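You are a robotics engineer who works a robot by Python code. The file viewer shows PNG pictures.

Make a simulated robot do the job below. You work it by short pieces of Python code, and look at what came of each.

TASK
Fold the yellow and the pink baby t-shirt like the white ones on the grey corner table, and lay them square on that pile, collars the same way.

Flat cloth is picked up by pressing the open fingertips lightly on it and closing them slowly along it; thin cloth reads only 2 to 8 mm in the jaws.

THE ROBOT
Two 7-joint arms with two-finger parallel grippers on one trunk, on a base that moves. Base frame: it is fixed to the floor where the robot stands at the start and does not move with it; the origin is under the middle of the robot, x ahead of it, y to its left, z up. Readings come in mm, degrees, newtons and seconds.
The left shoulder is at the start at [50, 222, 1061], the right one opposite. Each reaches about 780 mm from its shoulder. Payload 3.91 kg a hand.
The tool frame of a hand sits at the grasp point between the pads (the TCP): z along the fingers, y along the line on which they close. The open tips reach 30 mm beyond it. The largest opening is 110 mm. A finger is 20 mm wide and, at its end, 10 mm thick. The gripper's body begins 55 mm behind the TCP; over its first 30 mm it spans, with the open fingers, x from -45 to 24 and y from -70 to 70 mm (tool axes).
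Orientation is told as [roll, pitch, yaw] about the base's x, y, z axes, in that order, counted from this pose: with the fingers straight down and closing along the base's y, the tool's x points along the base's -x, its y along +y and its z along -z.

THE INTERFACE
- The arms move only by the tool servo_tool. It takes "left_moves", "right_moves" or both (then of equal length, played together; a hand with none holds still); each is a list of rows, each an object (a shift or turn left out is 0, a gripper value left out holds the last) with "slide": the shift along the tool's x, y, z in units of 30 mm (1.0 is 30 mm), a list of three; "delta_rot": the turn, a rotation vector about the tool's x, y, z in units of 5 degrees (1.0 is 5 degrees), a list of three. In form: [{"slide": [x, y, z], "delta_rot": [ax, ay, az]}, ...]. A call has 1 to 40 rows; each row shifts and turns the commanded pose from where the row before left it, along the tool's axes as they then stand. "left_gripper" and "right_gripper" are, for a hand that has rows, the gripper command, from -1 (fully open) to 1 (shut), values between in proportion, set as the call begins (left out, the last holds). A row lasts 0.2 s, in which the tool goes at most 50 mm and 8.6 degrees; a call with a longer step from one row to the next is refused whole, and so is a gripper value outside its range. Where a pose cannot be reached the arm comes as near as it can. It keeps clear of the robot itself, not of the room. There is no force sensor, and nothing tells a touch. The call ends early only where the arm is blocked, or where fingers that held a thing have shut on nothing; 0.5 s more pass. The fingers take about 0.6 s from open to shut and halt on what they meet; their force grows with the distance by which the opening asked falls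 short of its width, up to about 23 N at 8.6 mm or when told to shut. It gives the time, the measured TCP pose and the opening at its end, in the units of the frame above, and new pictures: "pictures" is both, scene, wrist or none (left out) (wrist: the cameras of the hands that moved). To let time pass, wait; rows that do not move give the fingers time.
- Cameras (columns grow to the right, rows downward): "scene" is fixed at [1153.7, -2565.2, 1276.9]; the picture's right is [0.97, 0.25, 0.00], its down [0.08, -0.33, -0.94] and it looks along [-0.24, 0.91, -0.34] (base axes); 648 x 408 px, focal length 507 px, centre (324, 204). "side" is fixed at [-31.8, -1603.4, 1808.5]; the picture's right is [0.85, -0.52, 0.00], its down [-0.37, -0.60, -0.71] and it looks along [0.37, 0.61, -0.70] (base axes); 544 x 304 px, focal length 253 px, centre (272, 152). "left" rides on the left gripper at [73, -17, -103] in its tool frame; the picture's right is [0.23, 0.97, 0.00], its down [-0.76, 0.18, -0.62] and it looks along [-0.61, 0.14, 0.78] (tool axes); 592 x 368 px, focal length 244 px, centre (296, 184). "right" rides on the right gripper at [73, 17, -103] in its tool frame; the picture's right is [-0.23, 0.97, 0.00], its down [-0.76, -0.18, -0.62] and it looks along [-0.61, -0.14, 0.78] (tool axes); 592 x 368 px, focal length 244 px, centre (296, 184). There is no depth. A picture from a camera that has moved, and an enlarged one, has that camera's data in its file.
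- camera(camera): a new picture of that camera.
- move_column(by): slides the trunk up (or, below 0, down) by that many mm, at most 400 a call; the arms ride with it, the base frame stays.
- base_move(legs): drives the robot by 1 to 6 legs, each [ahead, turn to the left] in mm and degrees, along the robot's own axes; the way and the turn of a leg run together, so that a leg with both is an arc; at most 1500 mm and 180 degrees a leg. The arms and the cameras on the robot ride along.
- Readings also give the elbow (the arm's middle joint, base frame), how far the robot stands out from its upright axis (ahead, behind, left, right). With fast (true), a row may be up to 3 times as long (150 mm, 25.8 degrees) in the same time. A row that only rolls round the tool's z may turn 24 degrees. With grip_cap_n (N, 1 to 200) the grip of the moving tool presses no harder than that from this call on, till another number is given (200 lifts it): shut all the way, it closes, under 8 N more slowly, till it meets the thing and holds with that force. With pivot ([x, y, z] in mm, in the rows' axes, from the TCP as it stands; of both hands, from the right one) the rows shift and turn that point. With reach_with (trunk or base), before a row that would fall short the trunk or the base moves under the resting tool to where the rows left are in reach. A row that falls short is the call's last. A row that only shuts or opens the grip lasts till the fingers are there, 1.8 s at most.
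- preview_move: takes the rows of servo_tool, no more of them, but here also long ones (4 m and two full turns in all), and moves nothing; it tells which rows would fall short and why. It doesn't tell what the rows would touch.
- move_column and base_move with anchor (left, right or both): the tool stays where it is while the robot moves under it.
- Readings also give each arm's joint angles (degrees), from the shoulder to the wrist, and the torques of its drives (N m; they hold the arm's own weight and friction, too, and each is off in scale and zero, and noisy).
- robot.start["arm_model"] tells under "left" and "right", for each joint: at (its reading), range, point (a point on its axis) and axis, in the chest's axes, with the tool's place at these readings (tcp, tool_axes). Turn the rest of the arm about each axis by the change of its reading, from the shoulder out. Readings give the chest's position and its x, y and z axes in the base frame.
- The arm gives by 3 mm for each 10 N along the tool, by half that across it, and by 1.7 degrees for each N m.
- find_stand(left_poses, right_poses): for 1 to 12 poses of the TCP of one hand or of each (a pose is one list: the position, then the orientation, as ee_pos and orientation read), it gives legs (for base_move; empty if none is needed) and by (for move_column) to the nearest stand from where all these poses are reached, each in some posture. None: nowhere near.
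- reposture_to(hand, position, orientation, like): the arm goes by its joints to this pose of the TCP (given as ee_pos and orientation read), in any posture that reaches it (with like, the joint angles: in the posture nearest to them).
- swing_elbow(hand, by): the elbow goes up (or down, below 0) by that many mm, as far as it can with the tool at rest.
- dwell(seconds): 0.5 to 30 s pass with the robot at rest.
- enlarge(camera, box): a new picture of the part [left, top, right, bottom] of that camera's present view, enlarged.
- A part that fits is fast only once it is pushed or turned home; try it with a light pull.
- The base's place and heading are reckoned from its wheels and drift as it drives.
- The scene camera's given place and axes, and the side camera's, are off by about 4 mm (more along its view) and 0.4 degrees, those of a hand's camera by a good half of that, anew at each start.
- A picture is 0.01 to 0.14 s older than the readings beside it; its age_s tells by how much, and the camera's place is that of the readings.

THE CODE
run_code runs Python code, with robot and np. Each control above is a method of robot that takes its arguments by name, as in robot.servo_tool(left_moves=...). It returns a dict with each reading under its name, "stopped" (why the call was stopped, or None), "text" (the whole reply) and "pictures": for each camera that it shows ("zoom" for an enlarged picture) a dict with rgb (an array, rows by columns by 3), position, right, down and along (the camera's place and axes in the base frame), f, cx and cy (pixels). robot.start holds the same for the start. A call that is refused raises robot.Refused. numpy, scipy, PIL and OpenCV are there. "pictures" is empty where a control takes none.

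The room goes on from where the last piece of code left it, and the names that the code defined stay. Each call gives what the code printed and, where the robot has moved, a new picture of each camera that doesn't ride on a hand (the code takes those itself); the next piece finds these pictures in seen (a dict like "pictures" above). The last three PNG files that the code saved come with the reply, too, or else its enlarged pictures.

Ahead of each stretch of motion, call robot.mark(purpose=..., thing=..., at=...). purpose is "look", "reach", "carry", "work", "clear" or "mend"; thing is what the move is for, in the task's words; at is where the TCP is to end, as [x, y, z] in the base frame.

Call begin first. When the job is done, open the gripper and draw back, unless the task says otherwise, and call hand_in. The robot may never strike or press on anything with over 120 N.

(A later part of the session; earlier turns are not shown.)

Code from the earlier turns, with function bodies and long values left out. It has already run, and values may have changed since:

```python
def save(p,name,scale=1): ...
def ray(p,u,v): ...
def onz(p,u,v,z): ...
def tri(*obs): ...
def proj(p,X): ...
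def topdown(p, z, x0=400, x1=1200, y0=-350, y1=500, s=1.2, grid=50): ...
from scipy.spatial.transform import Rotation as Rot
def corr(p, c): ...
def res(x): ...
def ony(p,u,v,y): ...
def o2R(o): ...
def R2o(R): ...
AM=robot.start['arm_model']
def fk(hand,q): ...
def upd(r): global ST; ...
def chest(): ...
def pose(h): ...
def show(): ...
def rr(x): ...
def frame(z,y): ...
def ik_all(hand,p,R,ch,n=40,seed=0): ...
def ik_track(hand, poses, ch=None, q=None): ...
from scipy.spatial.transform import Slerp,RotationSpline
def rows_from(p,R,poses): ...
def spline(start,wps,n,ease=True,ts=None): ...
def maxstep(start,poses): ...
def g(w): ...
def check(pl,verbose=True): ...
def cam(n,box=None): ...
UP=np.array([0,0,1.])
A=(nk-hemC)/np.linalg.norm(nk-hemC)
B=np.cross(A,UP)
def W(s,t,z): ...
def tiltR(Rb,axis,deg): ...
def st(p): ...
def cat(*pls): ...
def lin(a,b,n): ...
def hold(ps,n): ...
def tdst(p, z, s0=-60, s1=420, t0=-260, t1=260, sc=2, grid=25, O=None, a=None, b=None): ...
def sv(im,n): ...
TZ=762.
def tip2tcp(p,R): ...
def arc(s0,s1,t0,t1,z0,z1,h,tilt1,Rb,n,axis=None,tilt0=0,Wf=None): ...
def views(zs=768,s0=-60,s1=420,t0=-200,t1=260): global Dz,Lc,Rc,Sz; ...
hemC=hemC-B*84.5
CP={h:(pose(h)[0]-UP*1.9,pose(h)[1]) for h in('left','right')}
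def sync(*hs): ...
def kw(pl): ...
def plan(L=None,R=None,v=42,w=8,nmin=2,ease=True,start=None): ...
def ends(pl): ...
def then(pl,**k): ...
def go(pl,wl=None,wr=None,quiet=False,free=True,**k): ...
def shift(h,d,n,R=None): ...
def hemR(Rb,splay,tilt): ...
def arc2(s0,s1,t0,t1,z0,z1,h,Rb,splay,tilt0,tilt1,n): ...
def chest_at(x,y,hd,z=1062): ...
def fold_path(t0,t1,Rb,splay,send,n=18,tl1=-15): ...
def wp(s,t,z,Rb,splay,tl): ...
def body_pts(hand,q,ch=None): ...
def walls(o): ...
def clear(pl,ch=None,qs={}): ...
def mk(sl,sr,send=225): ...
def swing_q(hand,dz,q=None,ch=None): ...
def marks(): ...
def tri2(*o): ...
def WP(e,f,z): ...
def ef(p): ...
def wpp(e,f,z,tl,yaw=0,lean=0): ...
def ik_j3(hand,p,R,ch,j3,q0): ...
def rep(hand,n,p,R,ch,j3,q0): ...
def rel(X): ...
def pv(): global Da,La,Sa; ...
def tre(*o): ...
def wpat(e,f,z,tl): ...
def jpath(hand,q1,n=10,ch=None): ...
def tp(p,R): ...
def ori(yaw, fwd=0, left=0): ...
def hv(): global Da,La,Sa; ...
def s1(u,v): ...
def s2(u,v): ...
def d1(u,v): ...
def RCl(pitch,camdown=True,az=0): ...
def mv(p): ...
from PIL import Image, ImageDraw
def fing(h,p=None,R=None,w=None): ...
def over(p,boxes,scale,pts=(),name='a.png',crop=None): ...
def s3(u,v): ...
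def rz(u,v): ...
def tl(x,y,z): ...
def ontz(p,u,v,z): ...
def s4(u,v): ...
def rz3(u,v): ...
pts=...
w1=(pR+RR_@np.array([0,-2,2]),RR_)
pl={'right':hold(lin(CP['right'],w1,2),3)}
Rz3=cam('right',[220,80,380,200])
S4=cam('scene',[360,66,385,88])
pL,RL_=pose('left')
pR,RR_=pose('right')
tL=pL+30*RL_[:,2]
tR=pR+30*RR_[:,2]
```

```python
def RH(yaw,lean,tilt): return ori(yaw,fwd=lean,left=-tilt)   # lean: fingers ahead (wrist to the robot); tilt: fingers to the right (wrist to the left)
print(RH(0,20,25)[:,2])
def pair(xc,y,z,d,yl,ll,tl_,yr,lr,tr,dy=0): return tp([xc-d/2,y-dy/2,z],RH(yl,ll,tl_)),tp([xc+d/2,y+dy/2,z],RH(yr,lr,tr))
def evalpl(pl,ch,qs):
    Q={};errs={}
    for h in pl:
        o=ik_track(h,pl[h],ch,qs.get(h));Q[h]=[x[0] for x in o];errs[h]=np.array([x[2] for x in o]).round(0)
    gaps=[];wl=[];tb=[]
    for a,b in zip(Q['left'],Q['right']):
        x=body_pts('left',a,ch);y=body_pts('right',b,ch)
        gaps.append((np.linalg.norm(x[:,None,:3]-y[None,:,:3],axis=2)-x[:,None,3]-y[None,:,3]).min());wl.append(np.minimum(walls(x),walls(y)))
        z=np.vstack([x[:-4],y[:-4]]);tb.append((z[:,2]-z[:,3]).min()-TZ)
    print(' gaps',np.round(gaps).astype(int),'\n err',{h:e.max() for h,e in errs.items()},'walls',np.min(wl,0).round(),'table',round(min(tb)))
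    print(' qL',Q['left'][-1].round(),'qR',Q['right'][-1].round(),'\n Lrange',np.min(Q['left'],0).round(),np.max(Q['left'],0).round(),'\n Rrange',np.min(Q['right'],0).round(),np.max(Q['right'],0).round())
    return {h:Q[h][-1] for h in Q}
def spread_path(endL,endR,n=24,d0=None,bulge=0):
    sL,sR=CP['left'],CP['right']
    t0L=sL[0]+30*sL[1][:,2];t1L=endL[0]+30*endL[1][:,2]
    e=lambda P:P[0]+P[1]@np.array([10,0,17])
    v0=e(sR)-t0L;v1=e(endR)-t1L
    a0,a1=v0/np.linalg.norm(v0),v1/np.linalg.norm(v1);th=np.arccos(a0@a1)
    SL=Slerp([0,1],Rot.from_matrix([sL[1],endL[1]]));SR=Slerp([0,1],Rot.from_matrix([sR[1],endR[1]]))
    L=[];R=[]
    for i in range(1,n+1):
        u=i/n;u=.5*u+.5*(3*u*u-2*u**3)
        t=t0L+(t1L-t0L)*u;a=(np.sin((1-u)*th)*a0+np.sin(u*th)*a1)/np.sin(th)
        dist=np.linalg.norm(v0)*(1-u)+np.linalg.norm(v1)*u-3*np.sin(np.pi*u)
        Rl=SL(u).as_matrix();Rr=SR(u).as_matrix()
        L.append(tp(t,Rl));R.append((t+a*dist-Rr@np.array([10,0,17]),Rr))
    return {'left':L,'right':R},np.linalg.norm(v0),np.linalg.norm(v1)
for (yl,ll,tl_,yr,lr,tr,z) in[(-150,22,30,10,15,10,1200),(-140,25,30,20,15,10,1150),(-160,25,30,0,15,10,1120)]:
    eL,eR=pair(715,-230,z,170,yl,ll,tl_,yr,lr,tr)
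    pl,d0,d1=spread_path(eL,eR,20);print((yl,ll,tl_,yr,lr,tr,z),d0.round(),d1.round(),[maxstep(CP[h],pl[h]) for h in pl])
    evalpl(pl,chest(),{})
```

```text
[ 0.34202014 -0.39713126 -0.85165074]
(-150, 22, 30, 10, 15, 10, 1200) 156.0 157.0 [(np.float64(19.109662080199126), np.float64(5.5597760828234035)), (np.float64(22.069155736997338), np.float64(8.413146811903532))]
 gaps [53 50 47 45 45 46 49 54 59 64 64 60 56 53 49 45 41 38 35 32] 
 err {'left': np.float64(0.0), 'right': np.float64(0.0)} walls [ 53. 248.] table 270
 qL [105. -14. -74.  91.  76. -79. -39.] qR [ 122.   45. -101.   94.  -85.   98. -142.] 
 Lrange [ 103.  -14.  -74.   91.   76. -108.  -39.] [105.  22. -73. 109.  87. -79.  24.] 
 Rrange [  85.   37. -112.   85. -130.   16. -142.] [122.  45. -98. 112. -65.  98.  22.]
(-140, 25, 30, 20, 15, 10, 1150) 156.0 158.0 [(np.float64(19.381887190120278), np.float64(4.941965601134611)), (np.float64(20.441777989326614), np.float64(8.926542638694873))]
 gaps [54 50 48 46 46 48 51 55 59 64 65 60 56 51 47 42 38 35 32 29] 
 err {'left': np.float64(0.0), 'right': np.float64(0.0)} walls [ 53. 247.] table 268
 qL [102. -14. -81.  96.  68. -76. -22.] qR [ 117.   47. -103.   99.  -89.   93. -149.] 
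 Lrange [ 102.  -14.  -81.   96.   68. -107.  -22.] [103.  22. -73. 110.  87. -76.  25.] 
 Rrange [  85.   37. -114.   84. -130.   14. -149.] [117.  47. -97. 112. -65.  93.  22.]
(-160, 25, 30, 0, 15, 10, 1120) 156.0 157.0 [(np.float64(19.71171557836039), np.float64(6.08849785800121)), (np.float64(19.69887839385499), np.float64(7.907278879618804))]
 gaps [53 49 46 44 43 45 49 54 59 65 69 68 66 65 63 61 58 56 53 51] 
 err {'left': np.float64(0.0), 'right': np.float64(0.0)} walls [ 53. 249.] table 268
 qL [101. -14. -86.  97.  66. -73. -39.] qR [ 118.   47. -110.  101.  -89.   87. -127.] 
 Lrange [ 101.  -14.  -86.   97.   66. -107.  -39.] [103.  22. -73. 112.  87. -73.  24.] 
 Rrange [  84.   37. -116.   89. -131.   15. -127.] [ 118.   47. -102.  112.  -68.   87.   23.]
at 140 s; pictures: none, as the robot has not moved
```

```python
eL,eR=pair(715,-235,1235,170,-160,25,30,0,15,12)
plS,d0,d1=spread_path(eL,eR,22);print(d0,d1,[maxstep(CP[h],plS[h]) for h in plS])
q1=evalpl(plS,chest(),{})
c0=chest()
for dz in(150,174):
  ch=(c0[0]-UP*dz,c0[1])
  for (ye,tle,tre_,lr) in[(62,30,22,20),(62,30,15,20),(45,30,22,22)]:
    print('dz',dz,ye,tle,tre_,lr)
    sL=(eL[0]-UP*dz,eL[1]);sR=(eR[0]-UP*dz,eR[1])
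    fL,fR=pair(715,ye,775,170,-160,25,tle,0,lr,tre_)
    pl={'left':spline(sL,[fL],16),'right':spline(sR,[fR],16)}
    evalpl(pl,ch,q1)
```

```text
156.45946084789375 157.29231389760915 [(np.float64(17.820080868342945), np.float64(5.53692314190023)), (np.float64(21.433760712134713), np.float64(7.263520442335453))]
 gaps [53 50 46 44 43 44 46 50 55 61 66 70 69 68 65 57 49 43 38 34 32 28] 
 err {'left': np.float64(0.0), 'right': np.float64(0.0)} walls [ 53. 248.] table 270
 qL [110. -16. -72.  87.  77. -81. -49.] qR [ 126.   43. -103.   90.  -83.  101. -135.] 
 Lrange [ 103.  -16.  -73.   87.   77. -108.  -49.] [110.  22. -72. 108.  87. -81.  24.] 
 Rrange [  84.   37. -114.   84. -131.   16. -135.] [126.  43. -99. 113. -65. 101.  23.]
dz 150 62 30 22 20
 gaps [34 40 47 51 50 49 48 47 46 45 44 43 43 42 41 41] 
 err {'left': np.float64(0.0), 'right': np.float64(0.0)} walls [-61. 267.] table 33
 qL [  75.   47. -110.  135.   27.  -52.  -47.] qR [  89.  -14. -117.   59. -102.   83. -104.] 
 Lrange [  75.  -14. -110.   91.   27.  -81.  -47.] [109.  47. -73. 137.  76. -52. -38.] 
 Rrange [  89.  -14. -117.   59. -102.   83. -133.] [ 125.   42. -103.   96.  -83.  100. -102.]
dz 150 62 30 15 20
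 gaps [34 41 48 51 51 50 50 49 49 48 48 48 47 47 47 47] 
 err {'left': np.float64(0.0), 'right': np.float64(0.0)} walls [-61. 268.] table 33
 qL [  75.   47. -110.  135.   27.  -52.  -47.] qR [  90.   -9. -115.   66. -103.   78. -100.] 
 Lrange [  75.  -14. -110.   91.   27.  -81.  -47.] [109.  47. -73. 137.  76. -52. -38.] 
 Rrange [  90.   -9. -115.   66. -103.   78. -133.] [ 125.   42. -103.   97.  -83.  100.  -99.]
dz 150 45 30 22 22
 gaps [34 39 46 51 50 49 48 47 46 45 44 43 42 42 41 41] 
 err {'left': np.float64(0.0), 'right': np.float64(0.0)} walls [-43. 273.] table 33
 qL [  75.   42. -110.  134.   27.  -54.  -45.] qR [  90.  -10. -117.   66. -104.   83. -100.] 
 Lrange [  75.  -14. -110.   91.   27.  -81.  -47.] [109.  42. -73. 135.  76. -54. -37.] 
 Rrange [  90.  -10. -117.   66. -104.   83. -133.] [ 125.   42. -103.   97.  -83.  100. -100.]
dz 174 62 30 22 20
 gaps [34 39 46 51 50 49 48 47 46 45 44 43 43 42 41 41] 
 err {'left': np.float64(0.0), 'right': np.float64(0.0)} walls [-65. 267.] table 33
 qL [  77.   48. -107.  138.   32.  -54.  -49.] qR [  92.  -14. -115.   61. -100.   85. -104.] 
 Lrange [  77.  -14. -107.   91.   32.  -81.  -49.] [109.  48. -73. 138.  76. -54. -39.] 
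 Rrange [  92.  -14. -115.   61. -100.   85. -133.] [ 125.   42. -103.   96.  -83.  100. -103.]
dz 174 62 30 15 20
 gaps [34 40 47 51 51 50 50 49 49 48 48 48 47 47 47 47] 
 err {'left': np.float64(0.0), 'right': np.float64(0.0)} walls [-65. 268.] table 33
 qL [  77.   48. -107.  138.   32.  -54.  -49.] qR [  93.   -8. -113.   68. -101.   80. -100.] 
 Lrange [  77.  -14. -107.   91.   32.  -81.  -49.] [109.  48. -73. 138.  76. -54. -39.] 
 Rrange [  93.   -8. -113.   68. -101.   80. -133.] [ 125.   42. -103.   96.  -83.  100. -100.]
dz 174 45 30 22 22
 gaps [34 39 45 51 50 49 48 47 46 45 44 43 42 42 41 41] 
 err {'left': np.float64(0.0), 'right': np.float64(0.0)} walls [-47. 273.] table 33
 qL [  77.   43. -107.  137.   32.  -56.  -46.] qR [  93.  -10. -116.   68. -102.   84. -101.] 
 Lrange [  77.  -14. -107.   91.   32.  -81.  -47.] [109.  43. -73. 137.  76. -56. -38.] 
 Rrange [  93.  -10. -116.   68. -102.   84. -133.] [ 125.   42. -103.   97.  -83.  100. -100.]
at 140 s; pictures: none, as the robot has not moved
```

```python
for dz in(120,150):
  ch=(c0[0]-UP*dz,c0[1])
  for (ye,tle,ll,tre_,lr,yl) in[(55,12,18,15,15,-160),(55,18,15,18,15,-160),(55,5,18,15,15,-160),(40,15,18,18,18,-170),(55,15,12,18,12,-150)]:
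    print('dz',dz,ye,tle,ll,tre_,lr,yl)
    sL=(eL[0]-UP*dz,eL[1]);sR=(eR[0]-UP*dz,eR[1])
    fL,fR=pair(715,ye,775,170,yl,ll,tle,0,lr,tre_)
    pl={'left':spline(sL,[fL],10),'right':spline(sR,[fR],10)}
    q2=evalpl(pl,ch,q1)
    print(' elbow',(ch[1]@fk('left',q2['left'])[2][3]+ch[0]).round())
```

```text
dz 120 55 12 18 15 15 -160
 gaps [37 46 45 41 36 32 29 26 24 22] 
 err {'left': np.float64(0.0), 'right': np.float64(0.0)} walls [ 14. 261.] table 64
 qL [  81.   30. -113.  126.   46.  -66.  -52.] qR [  86.   -9. -115.   59. -100.   77. -105.] 
 Lrange [  81.  -13. -113.   93.   46.  -81.  -52.] [108.  30. -74. 127.  76. -66. -44.] 
 Rrange [  86.   -9. -115.   59. -100.   77. -131.] [ 124.   41. -103.   96.  -84.   99. -103.]
 elbow [ 582.  372. 1069.]
dz 120 55 18 15 18 15 -160
 gaps [37 46 44 40 35 30 26 22 20 18] 
 err {'left': np.float64(0.0), 'right': np.float64(0.0)} walls [-13. 260.] table 58
 qL [  78.   36. -109.  126.   48.  -59.  -58.] qR [  86.  -12. -116.   56. -100.   80. -107.] 
 Lrange [  78.  -13. -109.   93.   48.  -81.  -58.] [108.  36. -74. 128.  76. -59. -44.] 
 Rrange [  86.  -12. -116.   56. -100.   80. -131.] [ 124.   41. -103.   96.  -84.   99. -104.]
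 elbow [ 564.  397. 1059.]
dz 120 55 5 18 15 15 -160
 gaps [37 44 43 38 33 29 26 24 23 22] 
 err {'left': np.float64(0.0), 'right': np.float64(0.0)} walls [ 46. 261.] table 66
 qL [  84.   24. -114.  124.   50.  -72.  -51.] qR [  86.   -9. -115.   59. -100.   77. -105.] 
 Lrange [  84.  -13. -114.   92.   50.  -82.  -51.] [108.  24. -74. 125.  77. -72. -45.] 
 Rrange [  86.   -9. -115.   59. -100.   77. -131.] [ 124.   41. -103.   96.  -84.   99. -103.]
 elbow [ 599.  343. 1080.]
dz 120 40 15 18 18 18 -170
 gaps [37 45 42 36 31 26 22 20 18 17] 
 err {'left': np.float64(0.0), 'right': np.float64(0.0)} walls [ 20. 267.] table 61
 qL [  82.   29. -113.  126.   45.  -63.  -60.] qR [  87.   -8. -116.   64. -104.   78. -102.] 
 Lrange [  82.  -13. -113.   93.   45.  -81.  -60.] [108.  29. -74. 127.  76. -63. -47.] 
 Rrange [  87.   -8. -116.   64. -104.   78. -131.] [ 124.   41. -103.   97.  -84.   99. -101.]
 elbow [ 586.  367. 1070.]
dz 120 55 15 12 18 12 -150
 gaps [37 44 46 41 37 33 29 25 22 20] 
 err {'left': np.float64(0.0), 'right': np.float64(0.0)} walls [ -5. 255.] table 63
 qL [  78.   34. -107.  124.   54.  -63.  -53.] qR [  85.  -13. -115.   52.  -97.   81. -110.] 
 Lrange [  78.  -13. -107.   93.   54.  -81.  -53.] [108.  34. -74. 125.  77. -63. -42.] 
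 Rrange [  85.  -13. -115.   52.  -97.   81. -131.] [ 124.   41. -103.   95.  -84.   99. -106.]
 elbow [ 569.  389. 1056.]
dz 150 55 12 18 15 15 -160
 gaps [37 45 45 41 36 32 29 26 24 22] 
 err {'left': np.float64(0.0), 'right': np.float64(0.0)} walls [  9. 261.] table 64
 qL [  84.   31. -109.  129.   51.  -69.  -54.] qR [  90.   -8. -113.   62.  -98.   79. -105.] 
 Lrange [  84.  -13. -109.   93.   51.  -81.  -54.] [108.  31. -74. 129.  77. -69. -44.] 
 Rrange [  90.   -8. -113.   62.  -98.   79. -132.] [ 125.   41. -103.   95.  -83.   99. -104.]
 elbow [ 581.  377. 1051.]
dz 150 55 18 15 18 15 -160
 gaps [37 45 44 40 35 30 26 22 20 18] 
 err {'left': np.float64(0.0), 'right': np.float64(0.0)} walls [-18. 260.] table 58
 qL [  80.   37. -105.  129.   53.  -62.  -60.] qR [  90.  -11. -114.   59.  -98.   82. -106.] 
 Lrange [  80.  -13. -105.   93.   53.  -81.  -60.] [108.  37. -74. 129.  77. -62. -45.] 
 Rrange [  90.  -11. -114.   59.  -98.   82. -131.] [ 125.   41. -103.   95.  -84.   99. -104.]
 elbow [ 563.  402. 1040.]
dz 150 55 5 18 15 15 -160
 gaps [36 43 43 38 33 29 26 24 23 22] 
 err {'left': np.float64(0.0), 'right': np.float64(0.0)} walls [ 40. 261.] table 66
 qL [  87.   25. -110.  127.   55.  -75.  -53.] qR [  90.   -8. -113.   62.  -98.   79. -105.] 
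 Lrange [  87.  -13. -110.   92.   55.  -82.  -53.] [108.  25. -74. 127.  77. -75. -45.] 
 Rrange [  90.   -8. -113.   62.  -98.   79. -132.] [ 125.   41. -103.   95.  -83.   99. -104.]
 elbow [ 598.  348. 1063.]
dz 150 40 15 18 18 18 -170
 gaps [36 44 42 36 31 26 22 20 18 17] 
 err {'left': np.float64(0.0), 'right': np.float64(0.0)} walls [ 15. 267.] table 61
 qL [  84.   30. -109.  129.   50.  -66.  -62.] qR [  91.   -7. -115.   67. -101.   81. -102.] 
 Lrange [  84.  -13. -109.   93.   50.  -81.  -62.] [108.  30. -74. 129.  77. -66. -47.] 
 Rrange [  91.   -7. -115.   67. -101.   81. -132.] [ 125.   41. -103.   96.  -84.   99. -102.]
 elbow [ 585.  372. 1052.]
dz 150 55 15 12 18 12 -150
 gaps [36 43 46 41 37 33 29 25 22 20] 
 err {'left': np.float64(0.0), 'right': np.float64(0.0)} walls [ -9. 255.] table 63
 qL [  80.   35. -103.  126.   59.  -66.  -54.] qR [  89.  -12. -114.   55.  -95.   83. -110.] 
 Lrange [  80.  -13. -103.   93.   59.  -81.  -54.] [108.  35. -74. 127.  77. -66. -42.] 
 Rrange [  89.  -12. -114.   55.  -95.   83. -132.] [ 125.   41. -103.   94.  -83.  100. -107.]
 elbow [ 568.  394. 1038.]
at 140 s; pictures: none, as the robot has not moved
```

```python
for dz,zs in((0,1110),(60,1170),(120,1230)):
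  eL,eR=pair(715,-235,zs,170,-160,25,30,0,15,12)
  plS,d0,d1=spread_path(eL,eR,12);print('== dz',dz);q1=evalpl(plS,chest(),{})
  ch=(c0[0]-UP*dz,c0[1])
  for sw in(0,60):
    qq=dict(q1)
    if sw: qq['left']=swing_q('left',sw,q1['left'],ch);print('  swung',qq['left'].round())
    ye,tle,ll,tre_,lr,yl=(55,18,24,15,20,-155)
    sL=(eL[0]-UP*dz,eL[1]);sR=(eR[0]-UP*dz,eR[1])
    fL,fR=pair(715,ye,775,170,yl,ll,tle,0,lr,tre_)
    pl={'left':spline(sL,[fL],10),'right':spline(sR,[fR],10)}
    q2=evalpl(pl,ch,qq)
    print(' elbow',(ch[1]@fk('left',q2['left'])[2][3]+ch[0]).round())
```

```text
== dz 0
 gaps [50 45 43 48 56 66 69 67 65 61 57 53] 
 err {'left': np.float64(0.0), 'right': np.float64(0.0)} walls [ 57. 248.] table 270
 qL [100. -15. -88.  96.  65. -72. -38.] qR [ 115.   48. -107.  102.  -93.   89. -127.] 
 Lrange [ 100.  -15.  -88.   96.   65. -107.  -38.] [103.  21. -73. 112.  86. -72.  23.] 
 Rrange [  89.   38. -108.   89. -124.   18. -127.] [115.  48. -98. 111. -71.  89.  17.]
 gaps [52 52 50 48 46 44 42 41 40 40] 
 err {'left': np.float64(0.0), 'right': np.float64(0.0)} walls [ 36. 269.] table 50
 qL [  71.   25. -129.  112.   14.  -51.  -27.] qR [  68.  -15. -118.   42. -116.   67. -105.] 
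 Lrange [  71.  -12. -129.  101.   14.  -71.  -36.] [ 98.  25. -90. 119.  62. -51. -27.] 
 Rrange [  68.  -15. -118.   42. -116.   67. -123.] [ 112.   45. -108.  103.  -95.   87.  -98.]
 elbow [ 578.  350. 1133.]
  swung [113. -16. -96.  96.  74. -59. -33.]
 gaps [52 52 50 48 46 44 42 41 40 40] 
 err {'left': np.float64(0.0), 'right': np.float64(0.0)} walls [ 73. 269.] table 50
 qL [  79.   17. -140.  112.   12.  -49.  -12.] qR [  68.  -15. -118.   42. -116.   67. -105.] 
 Lrange [  79.  -13. -140.  101.   12.  -58.  -30.] [112.  17. -99. 119.  71. -49. -12.] 
 Rrange [  68.  -15. -118.   42. -116.   67. -123.] [ 112.   45. -108.  103.  -95.   87.  -98.]
 elbow [ 603.  316. 1166.]
== dz 60
 gaps [50 45 43 48 56 66 69 67 61 52 46 43] 
 err {'left': np.float64(0.0), 'right': np.float64(0.0)} walls [ 58. 248.] table 273
 qL [105. -15. -80.  93.  71. -76. -43.] qR [ 119.   46. -102.   97.  -89.   96. -130.] 
 Lrange [ 103.  -15.  -80.   93.   71. -107.  -43.] [105.  21. -73. 110.  87. -76.  23.] 
 Rrange [  90.   38. -108.   87. -123.   19. -130.] [119.  46. -96. 112. -70.  96.  17.]
 gaps [50 52 50 48 46 44 42 41 40 40] 
 err {'left': np.float64(0.0), 'right': np.float64(0.0)} walls [ 14. 269.] table 50
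 qL [  75.   30. -123.  122.   22.  -57.  -34.] qR [  77.  -10. -116.   56. -113.   73. -101.] 
 Lrange [  75.  -12. -123.   99.   22.  -76.  -41.] [103.  30. -82. 126.  69. -57. -32.] 
 Rrange [  77.  -10. -116.   56. -113.   73. -127.] [ 117.   44. -103.  101.  -90.   94.  -99.]
 elbow [ 575.  372. 1098.]
  swung [118. -14. -89.  93.  82. -63. -40.]
 gaps [50 52 50 48 46 44 42 41 40 40] 
 err {'left': np.float64(0.0), 'right': np.float64(0.0)} walls [ 53. 269.] table 50
 qL [  86.   21. -136.  122.   20.  -52.  -18.] qR [  77.  -10. -116.   56. -113.   73. -101.] 
 Lrange [  86.  -11. -136.   99.   20.  -62.  -37.] [117.  21. -92. 126.  80. -52. -18.] 
 Rrange [  77.  -10. -116.   56. -113.   73. -127.] [ 117.   44. -103.  101.  -90.   94.  -99.]
 elbow [ 602.  336. 1144.]
== dz 120
 gaps [50 45 43 48 56 66 69 67 54 42 34 28] 
 err {'left': np.float64(0.0), 'right': np.float64(0.0)} walls [ 58. 248.] table 276
 qL [110. -16. -73.  88.  77. -81. -48.] qR [ 123.   43.  -98.   90.  -85.  103. -135.] 
 Lrange [ 104.  -16.  -73.   88.   76. -107.  -48.] [110.  21. -73. 108.  87. -81.  23.] 
 Rrange [  90.   38. -108.   84. -123.   19. -135.] [123.  43. -94. 112. -68. 103.  16.]
 gaps [37 47 50 48 46 44 42 41 40 40] 
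 err {'left': np.float64(0.0), 'right': np.float64(0.0)} walls [ -5. 269.] table 50
 qL [  79.   34. -115.  130.   31.  -63.  -40.] qR [  85.   -7. -113.   65. -109.   78. -100.] 
 Lrange [  79.  -13. -115.   94.   31.  -81.  -46.] [108.  34. -75. 131.  76. -63. -36.] 
 Rrange [  85.   -7. -113.   65. -109.   78. -131.] [121.  42. -99.  98. -86. 101. -99.]
 elbow [ 569.  389. 1057.]
  swung [124. -13. -84.  88.  91. -67. -47.]
 gaps [37 47 50 48 46 44 42 41 40 40] 
 err {'left': np.float64(0.0), 'right': np.float64(0.0)} walls [ 34. 269.] table 50
 qL [  94.   25. -130.  130.   30.  -55.  -24.] qR [  85.   -7. -113.   65. -109.   78. -100.] 
 Lrange [  94.  -10. -130.   94.   30.  -65.  -44.] [123.  25. -86. 131.  89. -55. -23.] 
 Rrange [  85.   -7. -113.   65. -109.   78. -131.] [121.  42. -99.  98. -86. 101. -99.]
 elbow [ 596.  354. 1121.]
at 140 s; pictures: none, as the robot has not moved
```

```python
eL,eR=pair(715,-230,1125,170,-160,25,30,0,15,12)
plS,d0,d1=spread_path(eL,eR,22);print(d0,d1,[maxstep(CP[h],plS[h]) for h in plS])
check(plS);clear(plS)
robot.mark(purpose='work',thing='pink t-shirt: spread it by its hem corners',at=eR[0].round().tolist())
go(plS)
```

```text
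156.45946084789375 157.29231389760915 [(np.float64(17.857789410217883), np.float64(5.53692314190023)), (np.float64(17.96075311329876), np.float64(7.263520442335453))]
rows 22 every row is in reach
left end q [101. -14. -86.  97.  66. -73. -39.] elbow [ 610.  149. 1292.] max elbow y 335.0 min elbow z 1292.0 err 0.0
right end q [ 120.   46. -111.  101.  -89.   88. -127.] elbow [ 558. -407. 1340.] max elbow y -363.0 min elbow z 1204.0 err 0.0
arm gap 43.0 at 4 left/far wall [ 52. 248.] table 267.0
left [ 616.4 -217.  1148.5] [37.4, 9.9, -149.6] w 3.9 off [-0.9 -0.6 -0. ] [-0.2 -0.1  0.2] elbow [606.0, 149.0, 1309.0] q [104.4, -14.0, -88.0, 97.3, 68.3, -69.8, -37.5]
right [ 791.7 -225.1 1153.9] [-12.4, -14.3, 3.1] w 3.0 off [-0.5 -1.1  0.6] [-0.   0.4 -0.1] elbow [552.0, -401.0, 1362.0] q [125.7, 43.8, -119.5, 100.6, -84.9, 83.3, -127.4]
t 146.9 chest [289.3, 0.5, 1237.4]
at 147 s; pictures: scene, side
```

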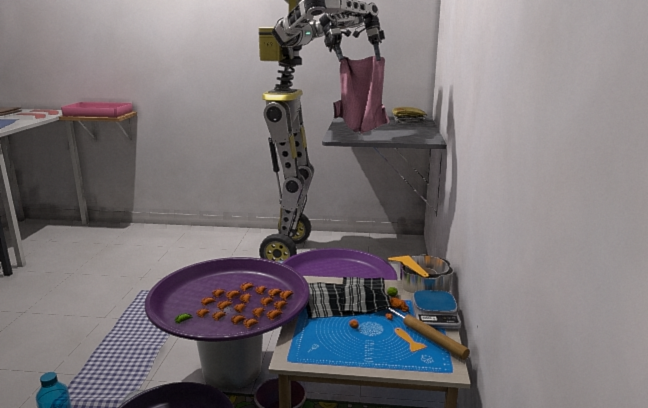

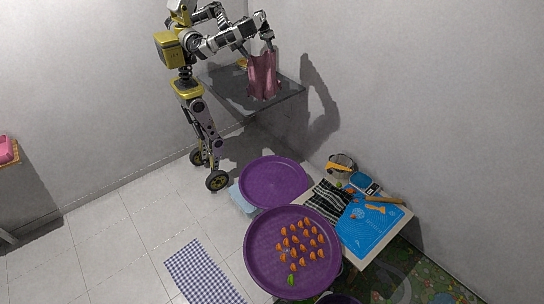

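```python
Sz=cam('scene',[335,40,425,150]); save(Sz,'a.png',2)
Dz=cam('side',[200,15,310,110]); save(Dz,'b.png',2)
Lc=cam('left');Rc=cam('right'); sv(np.vstack([Lc['rgb'],Rc['rgb']]),'c.png')
Image.open('c.png').resize((888,1104),Image.BICUBIC).save('c.png')
```

```text
at 150 s; pictures: a.png, b.png, c.png
```

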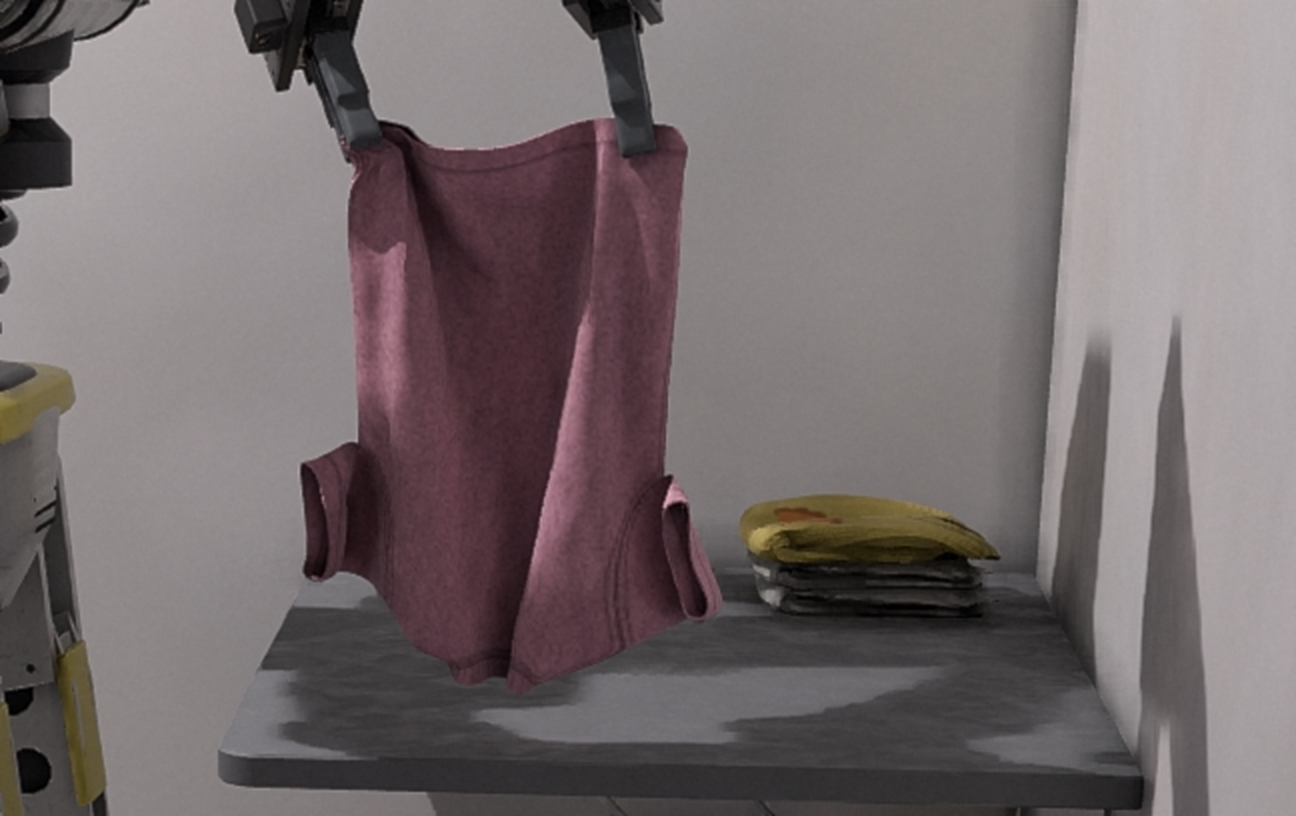

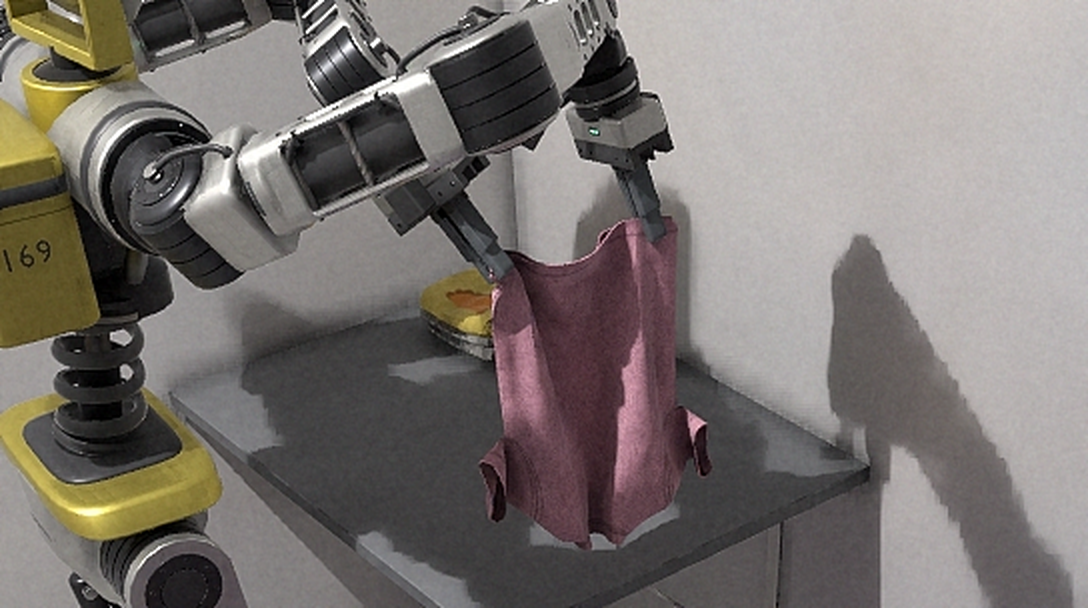

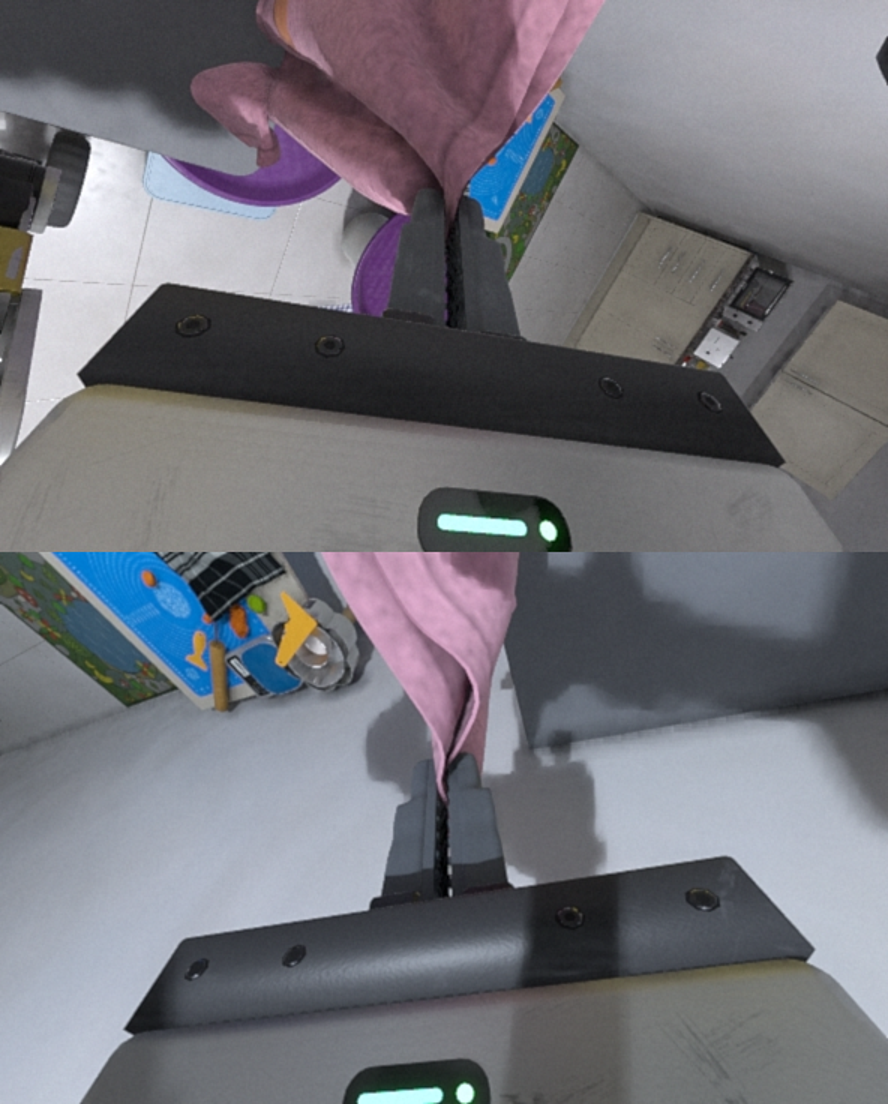

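```python
Sh=cam('scene',[335,48,392,76]); Dh=cam('side',[242,46,282,64])
bx=[(b,'lime') for b in fing('right')]+[(b,'cyan') for b in fing('left')]
over(Sh,bx,2,name='a.png');over(Dh,bx,2.4,name='b.png')
Rh=cam('right',[200,0,400,180]);Lh=cam('left',[160,0,420,180]);sv(np.vstack([Lh['rgb'],Rh['rgb']]),'c.png')
Image.open('c.png').resize((888,1104),Image.BICUBIC).save('c.png')
```

```text
at 150 s; pictures: a.png, b.png, c.png
```

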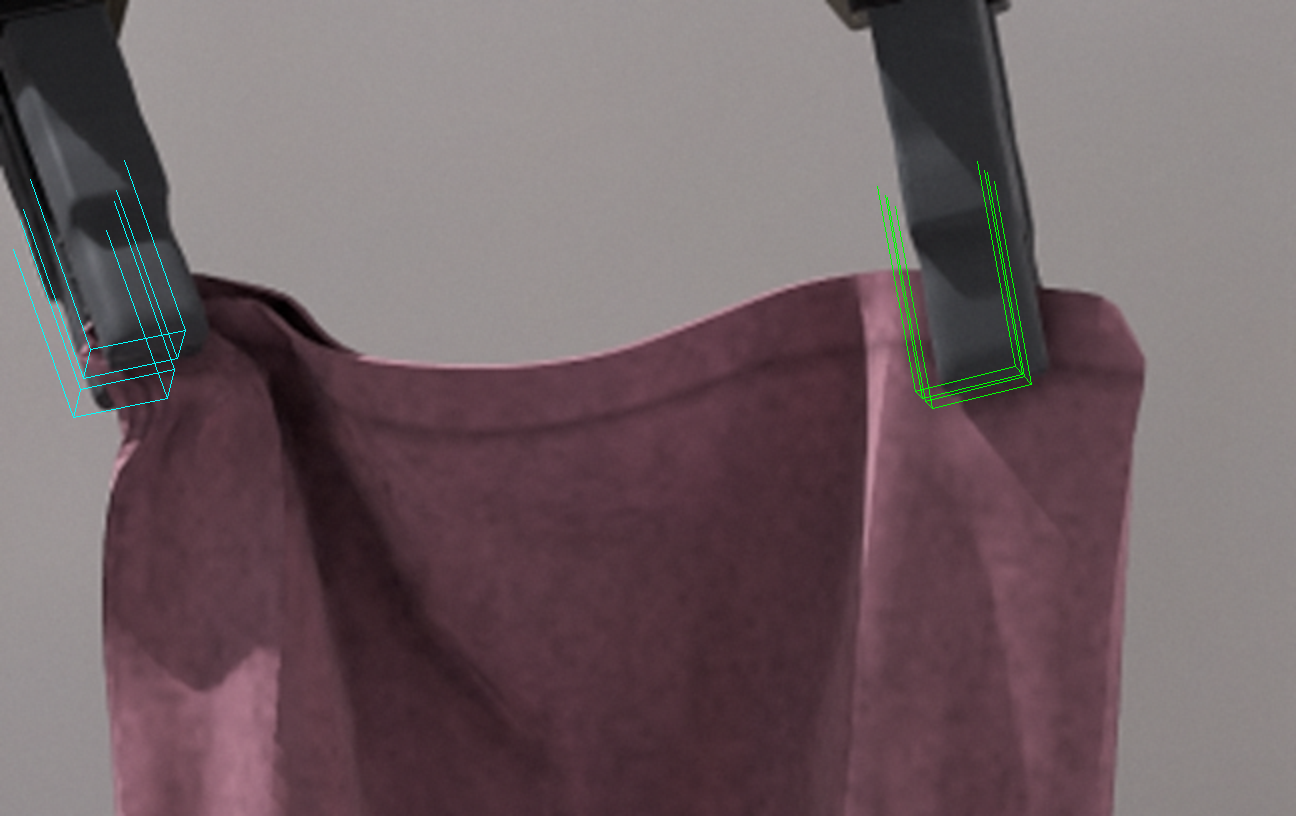

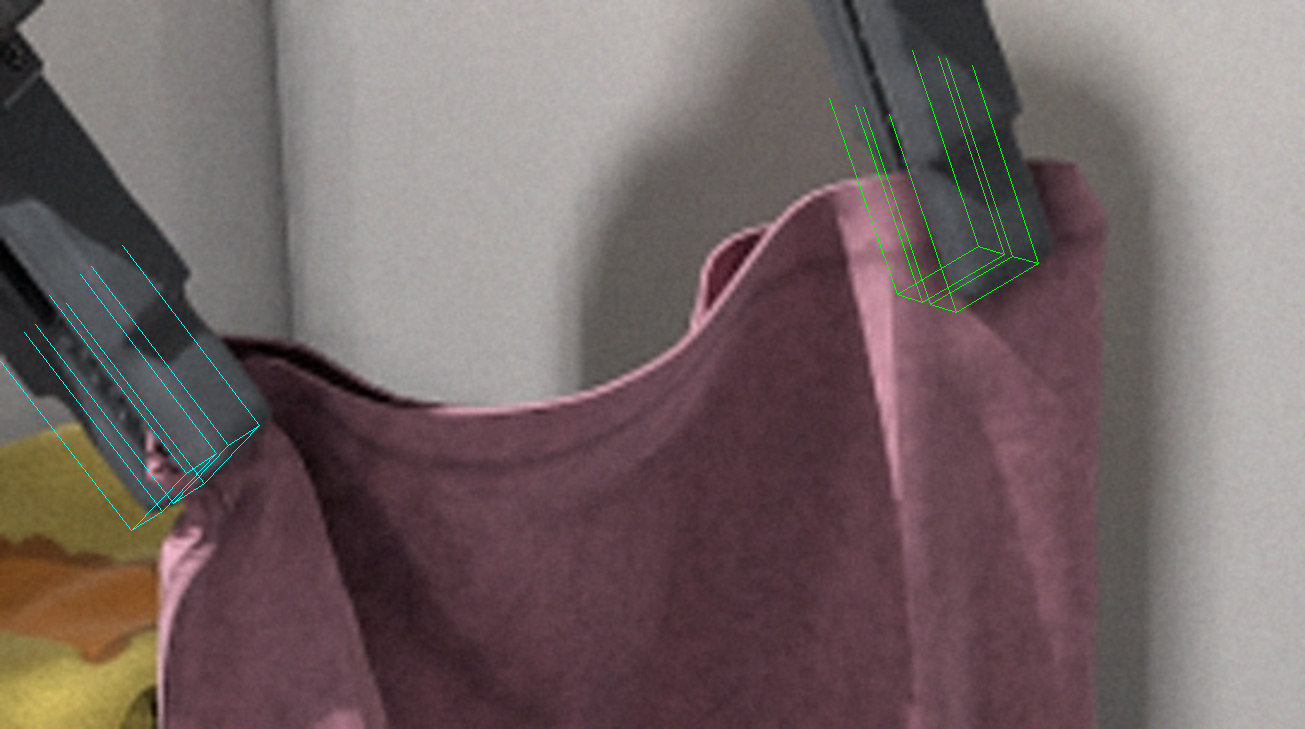

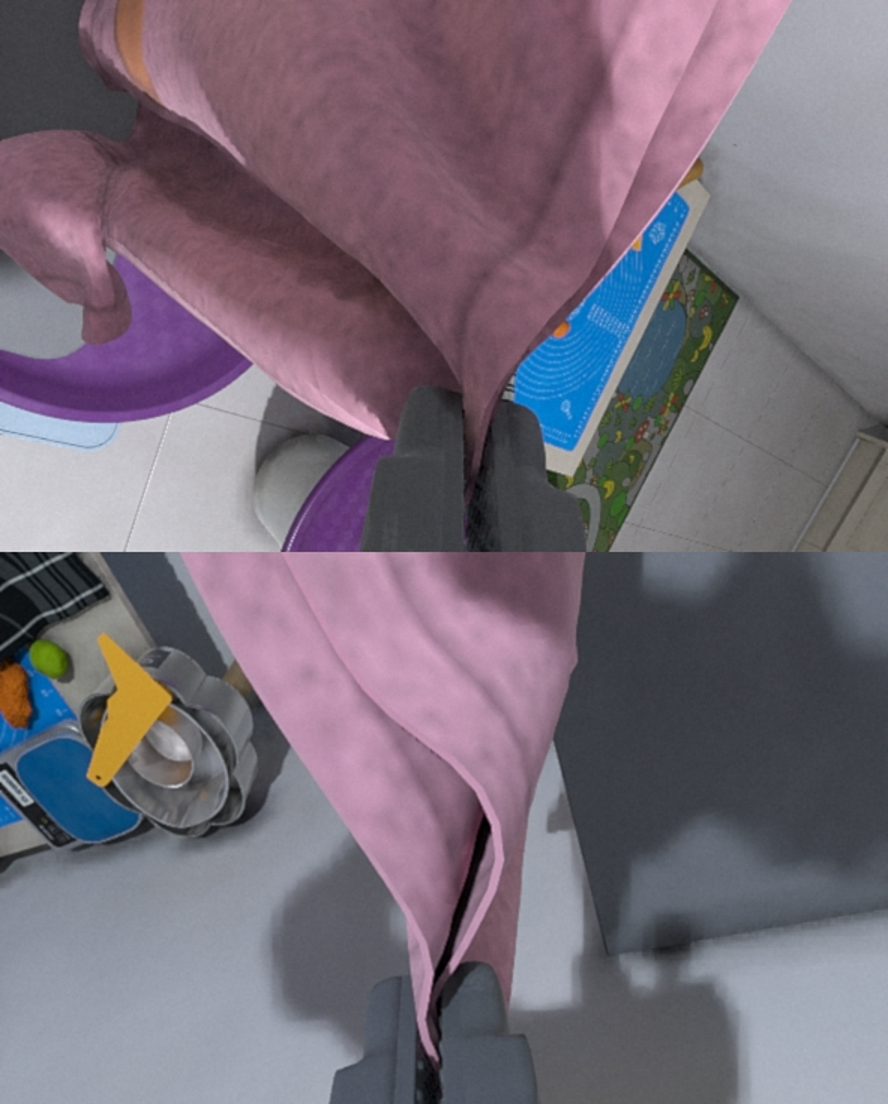

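```python
from scipy.interpolate import splprep,splev
def dens(pts,n=200):
    pts=np.array(pts,float);t,u=splprep(pts.T,s=0,k=2);return np.array(splev(np.linspace(0,1,n),t)).T
cs=dens([(205,297),(250,300),(300,335),(360,357),(450,367),(550,365),(650,343),(750,305),(820,281),(870,271),(918,270)])
cd=dens([(240,358),(280,360),(330,385),(400,405),(480,412),(560,403),(640,375),(700,335),(750,262),(790,210),(840,184),(905,173)],400)
def sh(u,v): return (Sh,(u-18)/2,(v+10)/2)
def dh(u,v): return (Dh,(u-15)/2.4,(v+8)/2.4)
X=[]
for a in cs[::10]:
    best=[]
    for j,b in enumerate(cd[::2]):
        o1,d1=ray(*sh(*a));o2,d2=ray(*dh(*b));n=np.cross(d1,d2);best.append(abs((o2-o1)@n)/np.linalg.norm(n))
    j=int(np.argmin(best));x,e=tri(sh(*a),dh(*cd[2*j]));X.append(x);print(a.round(),cd[2*j].round(),x,e)
X=np.array(X);print('len',np.linalg.norm(np.diff(X,axis=0),axis=1).sum(),'chord',np.linalg.norm(X[-1]-X[0]))
```

```text
[205. 297.] [240. 358.] [ 639.9 -222.7 1139.3] [1.8, 1.8]
[243. 298.] [244. 357.] [ 645.1 -215.4 1137.3] [0.0, 0.0]
[275. 315.] [248. 357.] [ 649.9 -207.4 1133.4] [0.1, 0.1]
[305. 338.] [244. 357.] [ 654.  -197.1 1128.5] [0.0, 0.0]
[340. 352.] [373. 399.] [ 667.1 -225.  1127.8] [0.0, 0.0]
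[376. 360.] [437. 410.] [ 676.3 -233.6 1126.8] [0.0, 0.0]
[413. 365.] [491. 412.] [ 684.9 -238.9 1126.5] [0.1, 0.1]
[451. 367.] [533. 408.] [ 692.9 -241.1 1126.3] [0.0, 0.0]
[488. 368.] [570. 401.] [ 700.6 -242.  1126.3] [0.0, 0.0]
[526. 367.] [603. 390.] [ 708.  -241.7 1126.5] [0.1, 0.1]
[563. 363.] [635. 377.] [ 715.3 -241.3 1127.3] [0.1, 0.1]
[599. 357.] [666. 361.] [ 722.5 -240.6 1128.6] [0.1, 0.1]
[636. 347.] [694. 341.] [ 729.5 -239.3 1130.5] [0.1, 0.1]
[671. 336.] [717. 316.] [ 736.1 -236.6 1132.7] [0.0, 0.0]
[706. 322.] [733. 290.] [ 742.2 -232.5 1135.1] [0.1, 0.1]
[741. 309.] [749. 263.] [ 748.3 -228.4 1137.5] [0.2, 0.2]
[776. 295.] [768. 234.] [ 754.7 -224.6 1140.1] [0.1, 0.1]
[811. 284.] [789. 211.] [ 761.1 -221.6 1142.2] [0.0, 0.0]
[847. 275.] [818. 193.] [ 768.1 -220.7 1144. ] [0.0, 0.0]
[884. 270.] [854. 180.] [ 775.6 -221.7 1145.1] [0.1, 0.1]
len 183.6328870928611 chord 135.827574520051
at 150 s; pictures: none, as the robot has not moved
```

```python
nL=tp([618,-232,1108],RH(-160,25,30));nR=tp([800,-232,1108],RH(0,15,12))
pl=plan(L=[nL],R=[nR],v=8);check(pl);clear(pl)
go(pl)
```

```text
rows 4 every row is in reach
left end q [103. -15. -90.  99.  66. -70. -35.] elbow [ 606.  144. 1303.] max elbow y 148.0 min elbow z 1303.0 err 0.0
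right end q [ 124.   44. -121.  102.  -87.   81. -126.] elbow [ 554. -403. 1355.] max elbow y -401.0 min elbow z 1355.0 err 0.0
arm gap 55.0 at 0 left/far wall [123. 303.] table 366.0
left [ 605.5 -217.7 1131.8] [36.9, 9.9, -150.1] w 3.9 off [0.2 0.7 0.3] [ 0.2  0.2 -0.2] elbow [607.0, 145.0, 1302.0] q [103.3, -15.0, -89.7, 98.9, 66.4, -69.6, -35.1]
right [ 792.1 -225.4 1135.6] [-12.6, -14.9, 3.5] w 3.0 off [-0.1  0.6 -0.7] [-0.2 -0.2  0.3] elbow [555.0, -403.0, 1355.0] q [123.9, 44.3, -120.3, 102.1, -87.4, 81.2, -125.9]
t 151.3 chest [289.5, 0.7, 1237.4]
at 151 s; pictures: scene, side
```

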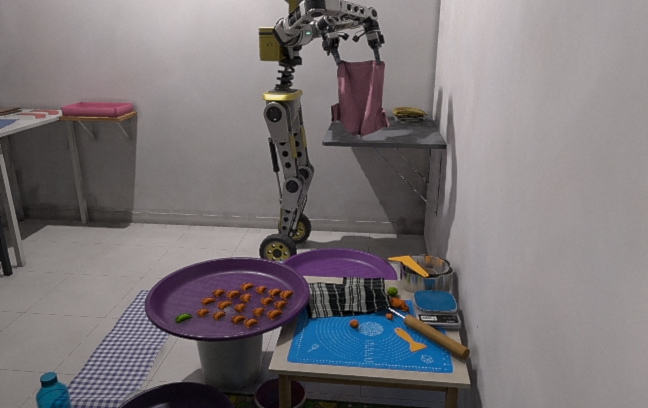

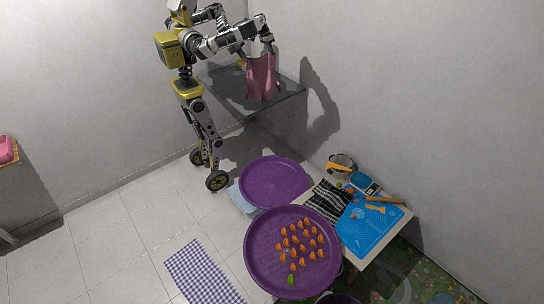

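```python
Sz=cam('scene',[325,50,405,145]); save(Sz,'a.png',2)
Dz=cam('side',[225,40,305,110]); save(Dz,'b.png',2)
Lc=cam('left');Rc=cam('right'); sv(np.vstack([Lc['rgb'],Rc['rgb']]),'c.png')
Image.open('c.png').resize((888,1104),Image.BICUBIC).save('c.png')
```

```text
at 152 s; pictures: a.png, b.png, c.png
```

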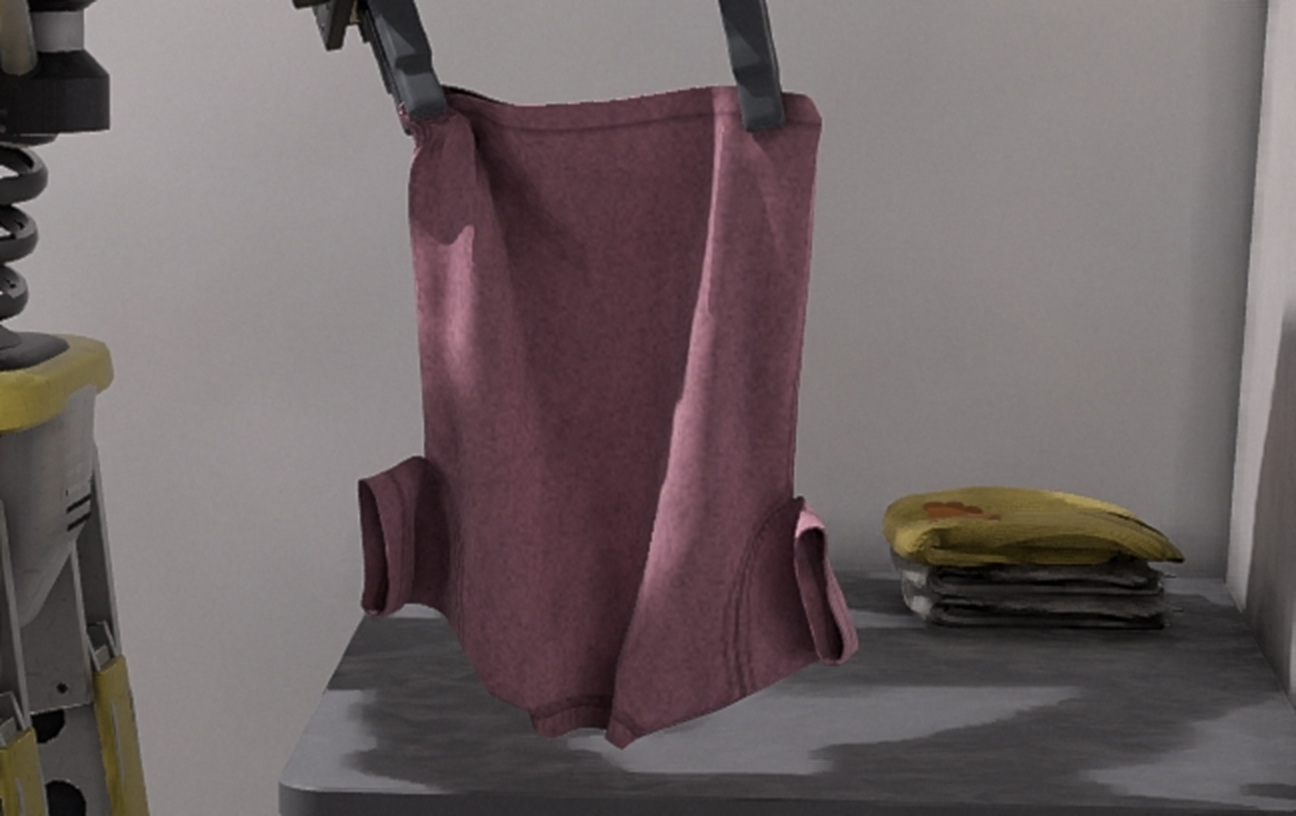

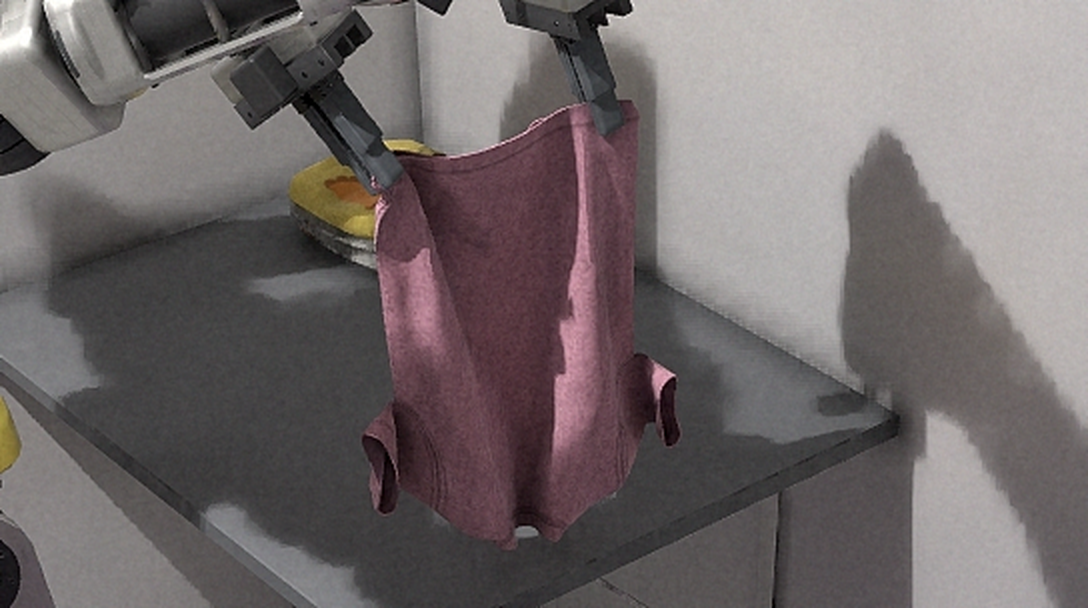

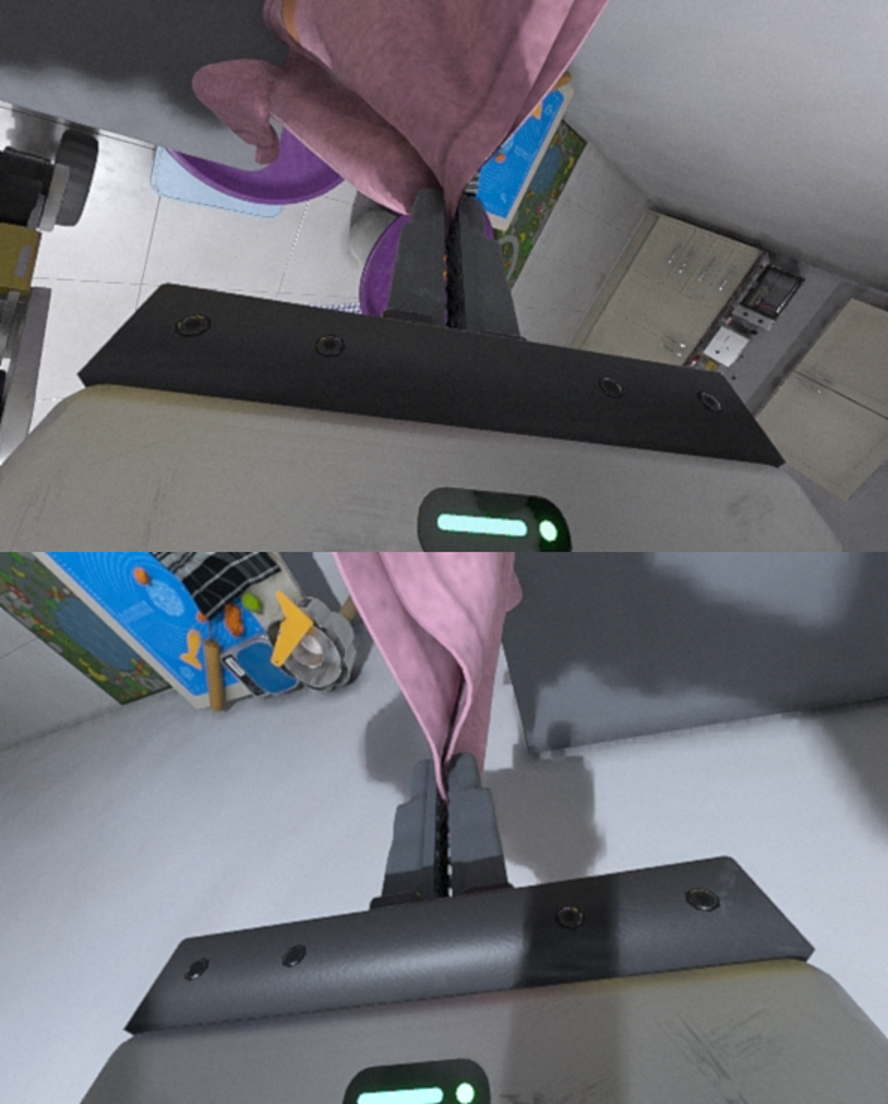

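```python
def sz_(u,v): return (Sz,(u-7)/2,(v+4)/2)
def dz_(u,v): return (Dz,(u-4)/2,(v+2)/2)
for k,a,b in[('colL',(538,737),(508,550)),('colR',(624,749),(556,543)),('trough',(585,727),(527,528)),('shR',(738,700),(618,488)),('shL',(470,660),(445,512)),('slL top',(360,481),(362,437)),('slL bot',(375,613),(387,515)),('slR top',(815,515),(672,374)),('slR bot',(838,664),(673,446)),('pitL',(427,458),(396,403)),('pitR',(797,498),(633,353)),('hemR',(815,97),(635,101))]:
    print(k,*tri(sz_(*a),dz_(*b)))
```

```text
colL [ 691.2 -252.3  785.7] [2.1, 2.1]
colR [ 737.6 -252.7  779.6] [0.5, 0.5]
trough [ 715.6 -240.7  791. ] [3.1, 3.1]
shR [ 799.3 -250.   809.9] [0.3, 0.3]
shL [ 647.7 -227.6  822.1] [2.9, 2.9]
slL top [ 582.2 -227.3  914.8] [0.6, 0.6]
slL bot [ 593.7 -235.5  844.8] [0.2, 0.2]
slR top [ 838.9 -268.2  913.1] [0.5, 0.5]
slR bot [ 852.7 -250.2  832.5] [0.7, 0.7]
pitL [ 617.8 -216.9  927.7] [0.0, 0.0]
pitR [ 824.5 -231.2  917. ] [0.7, 0.7]
hemR [ 825.1 -230.6 1123.1] [0.1, 0.1]
at 152 s; pictures: none, as the robot has not moved
```

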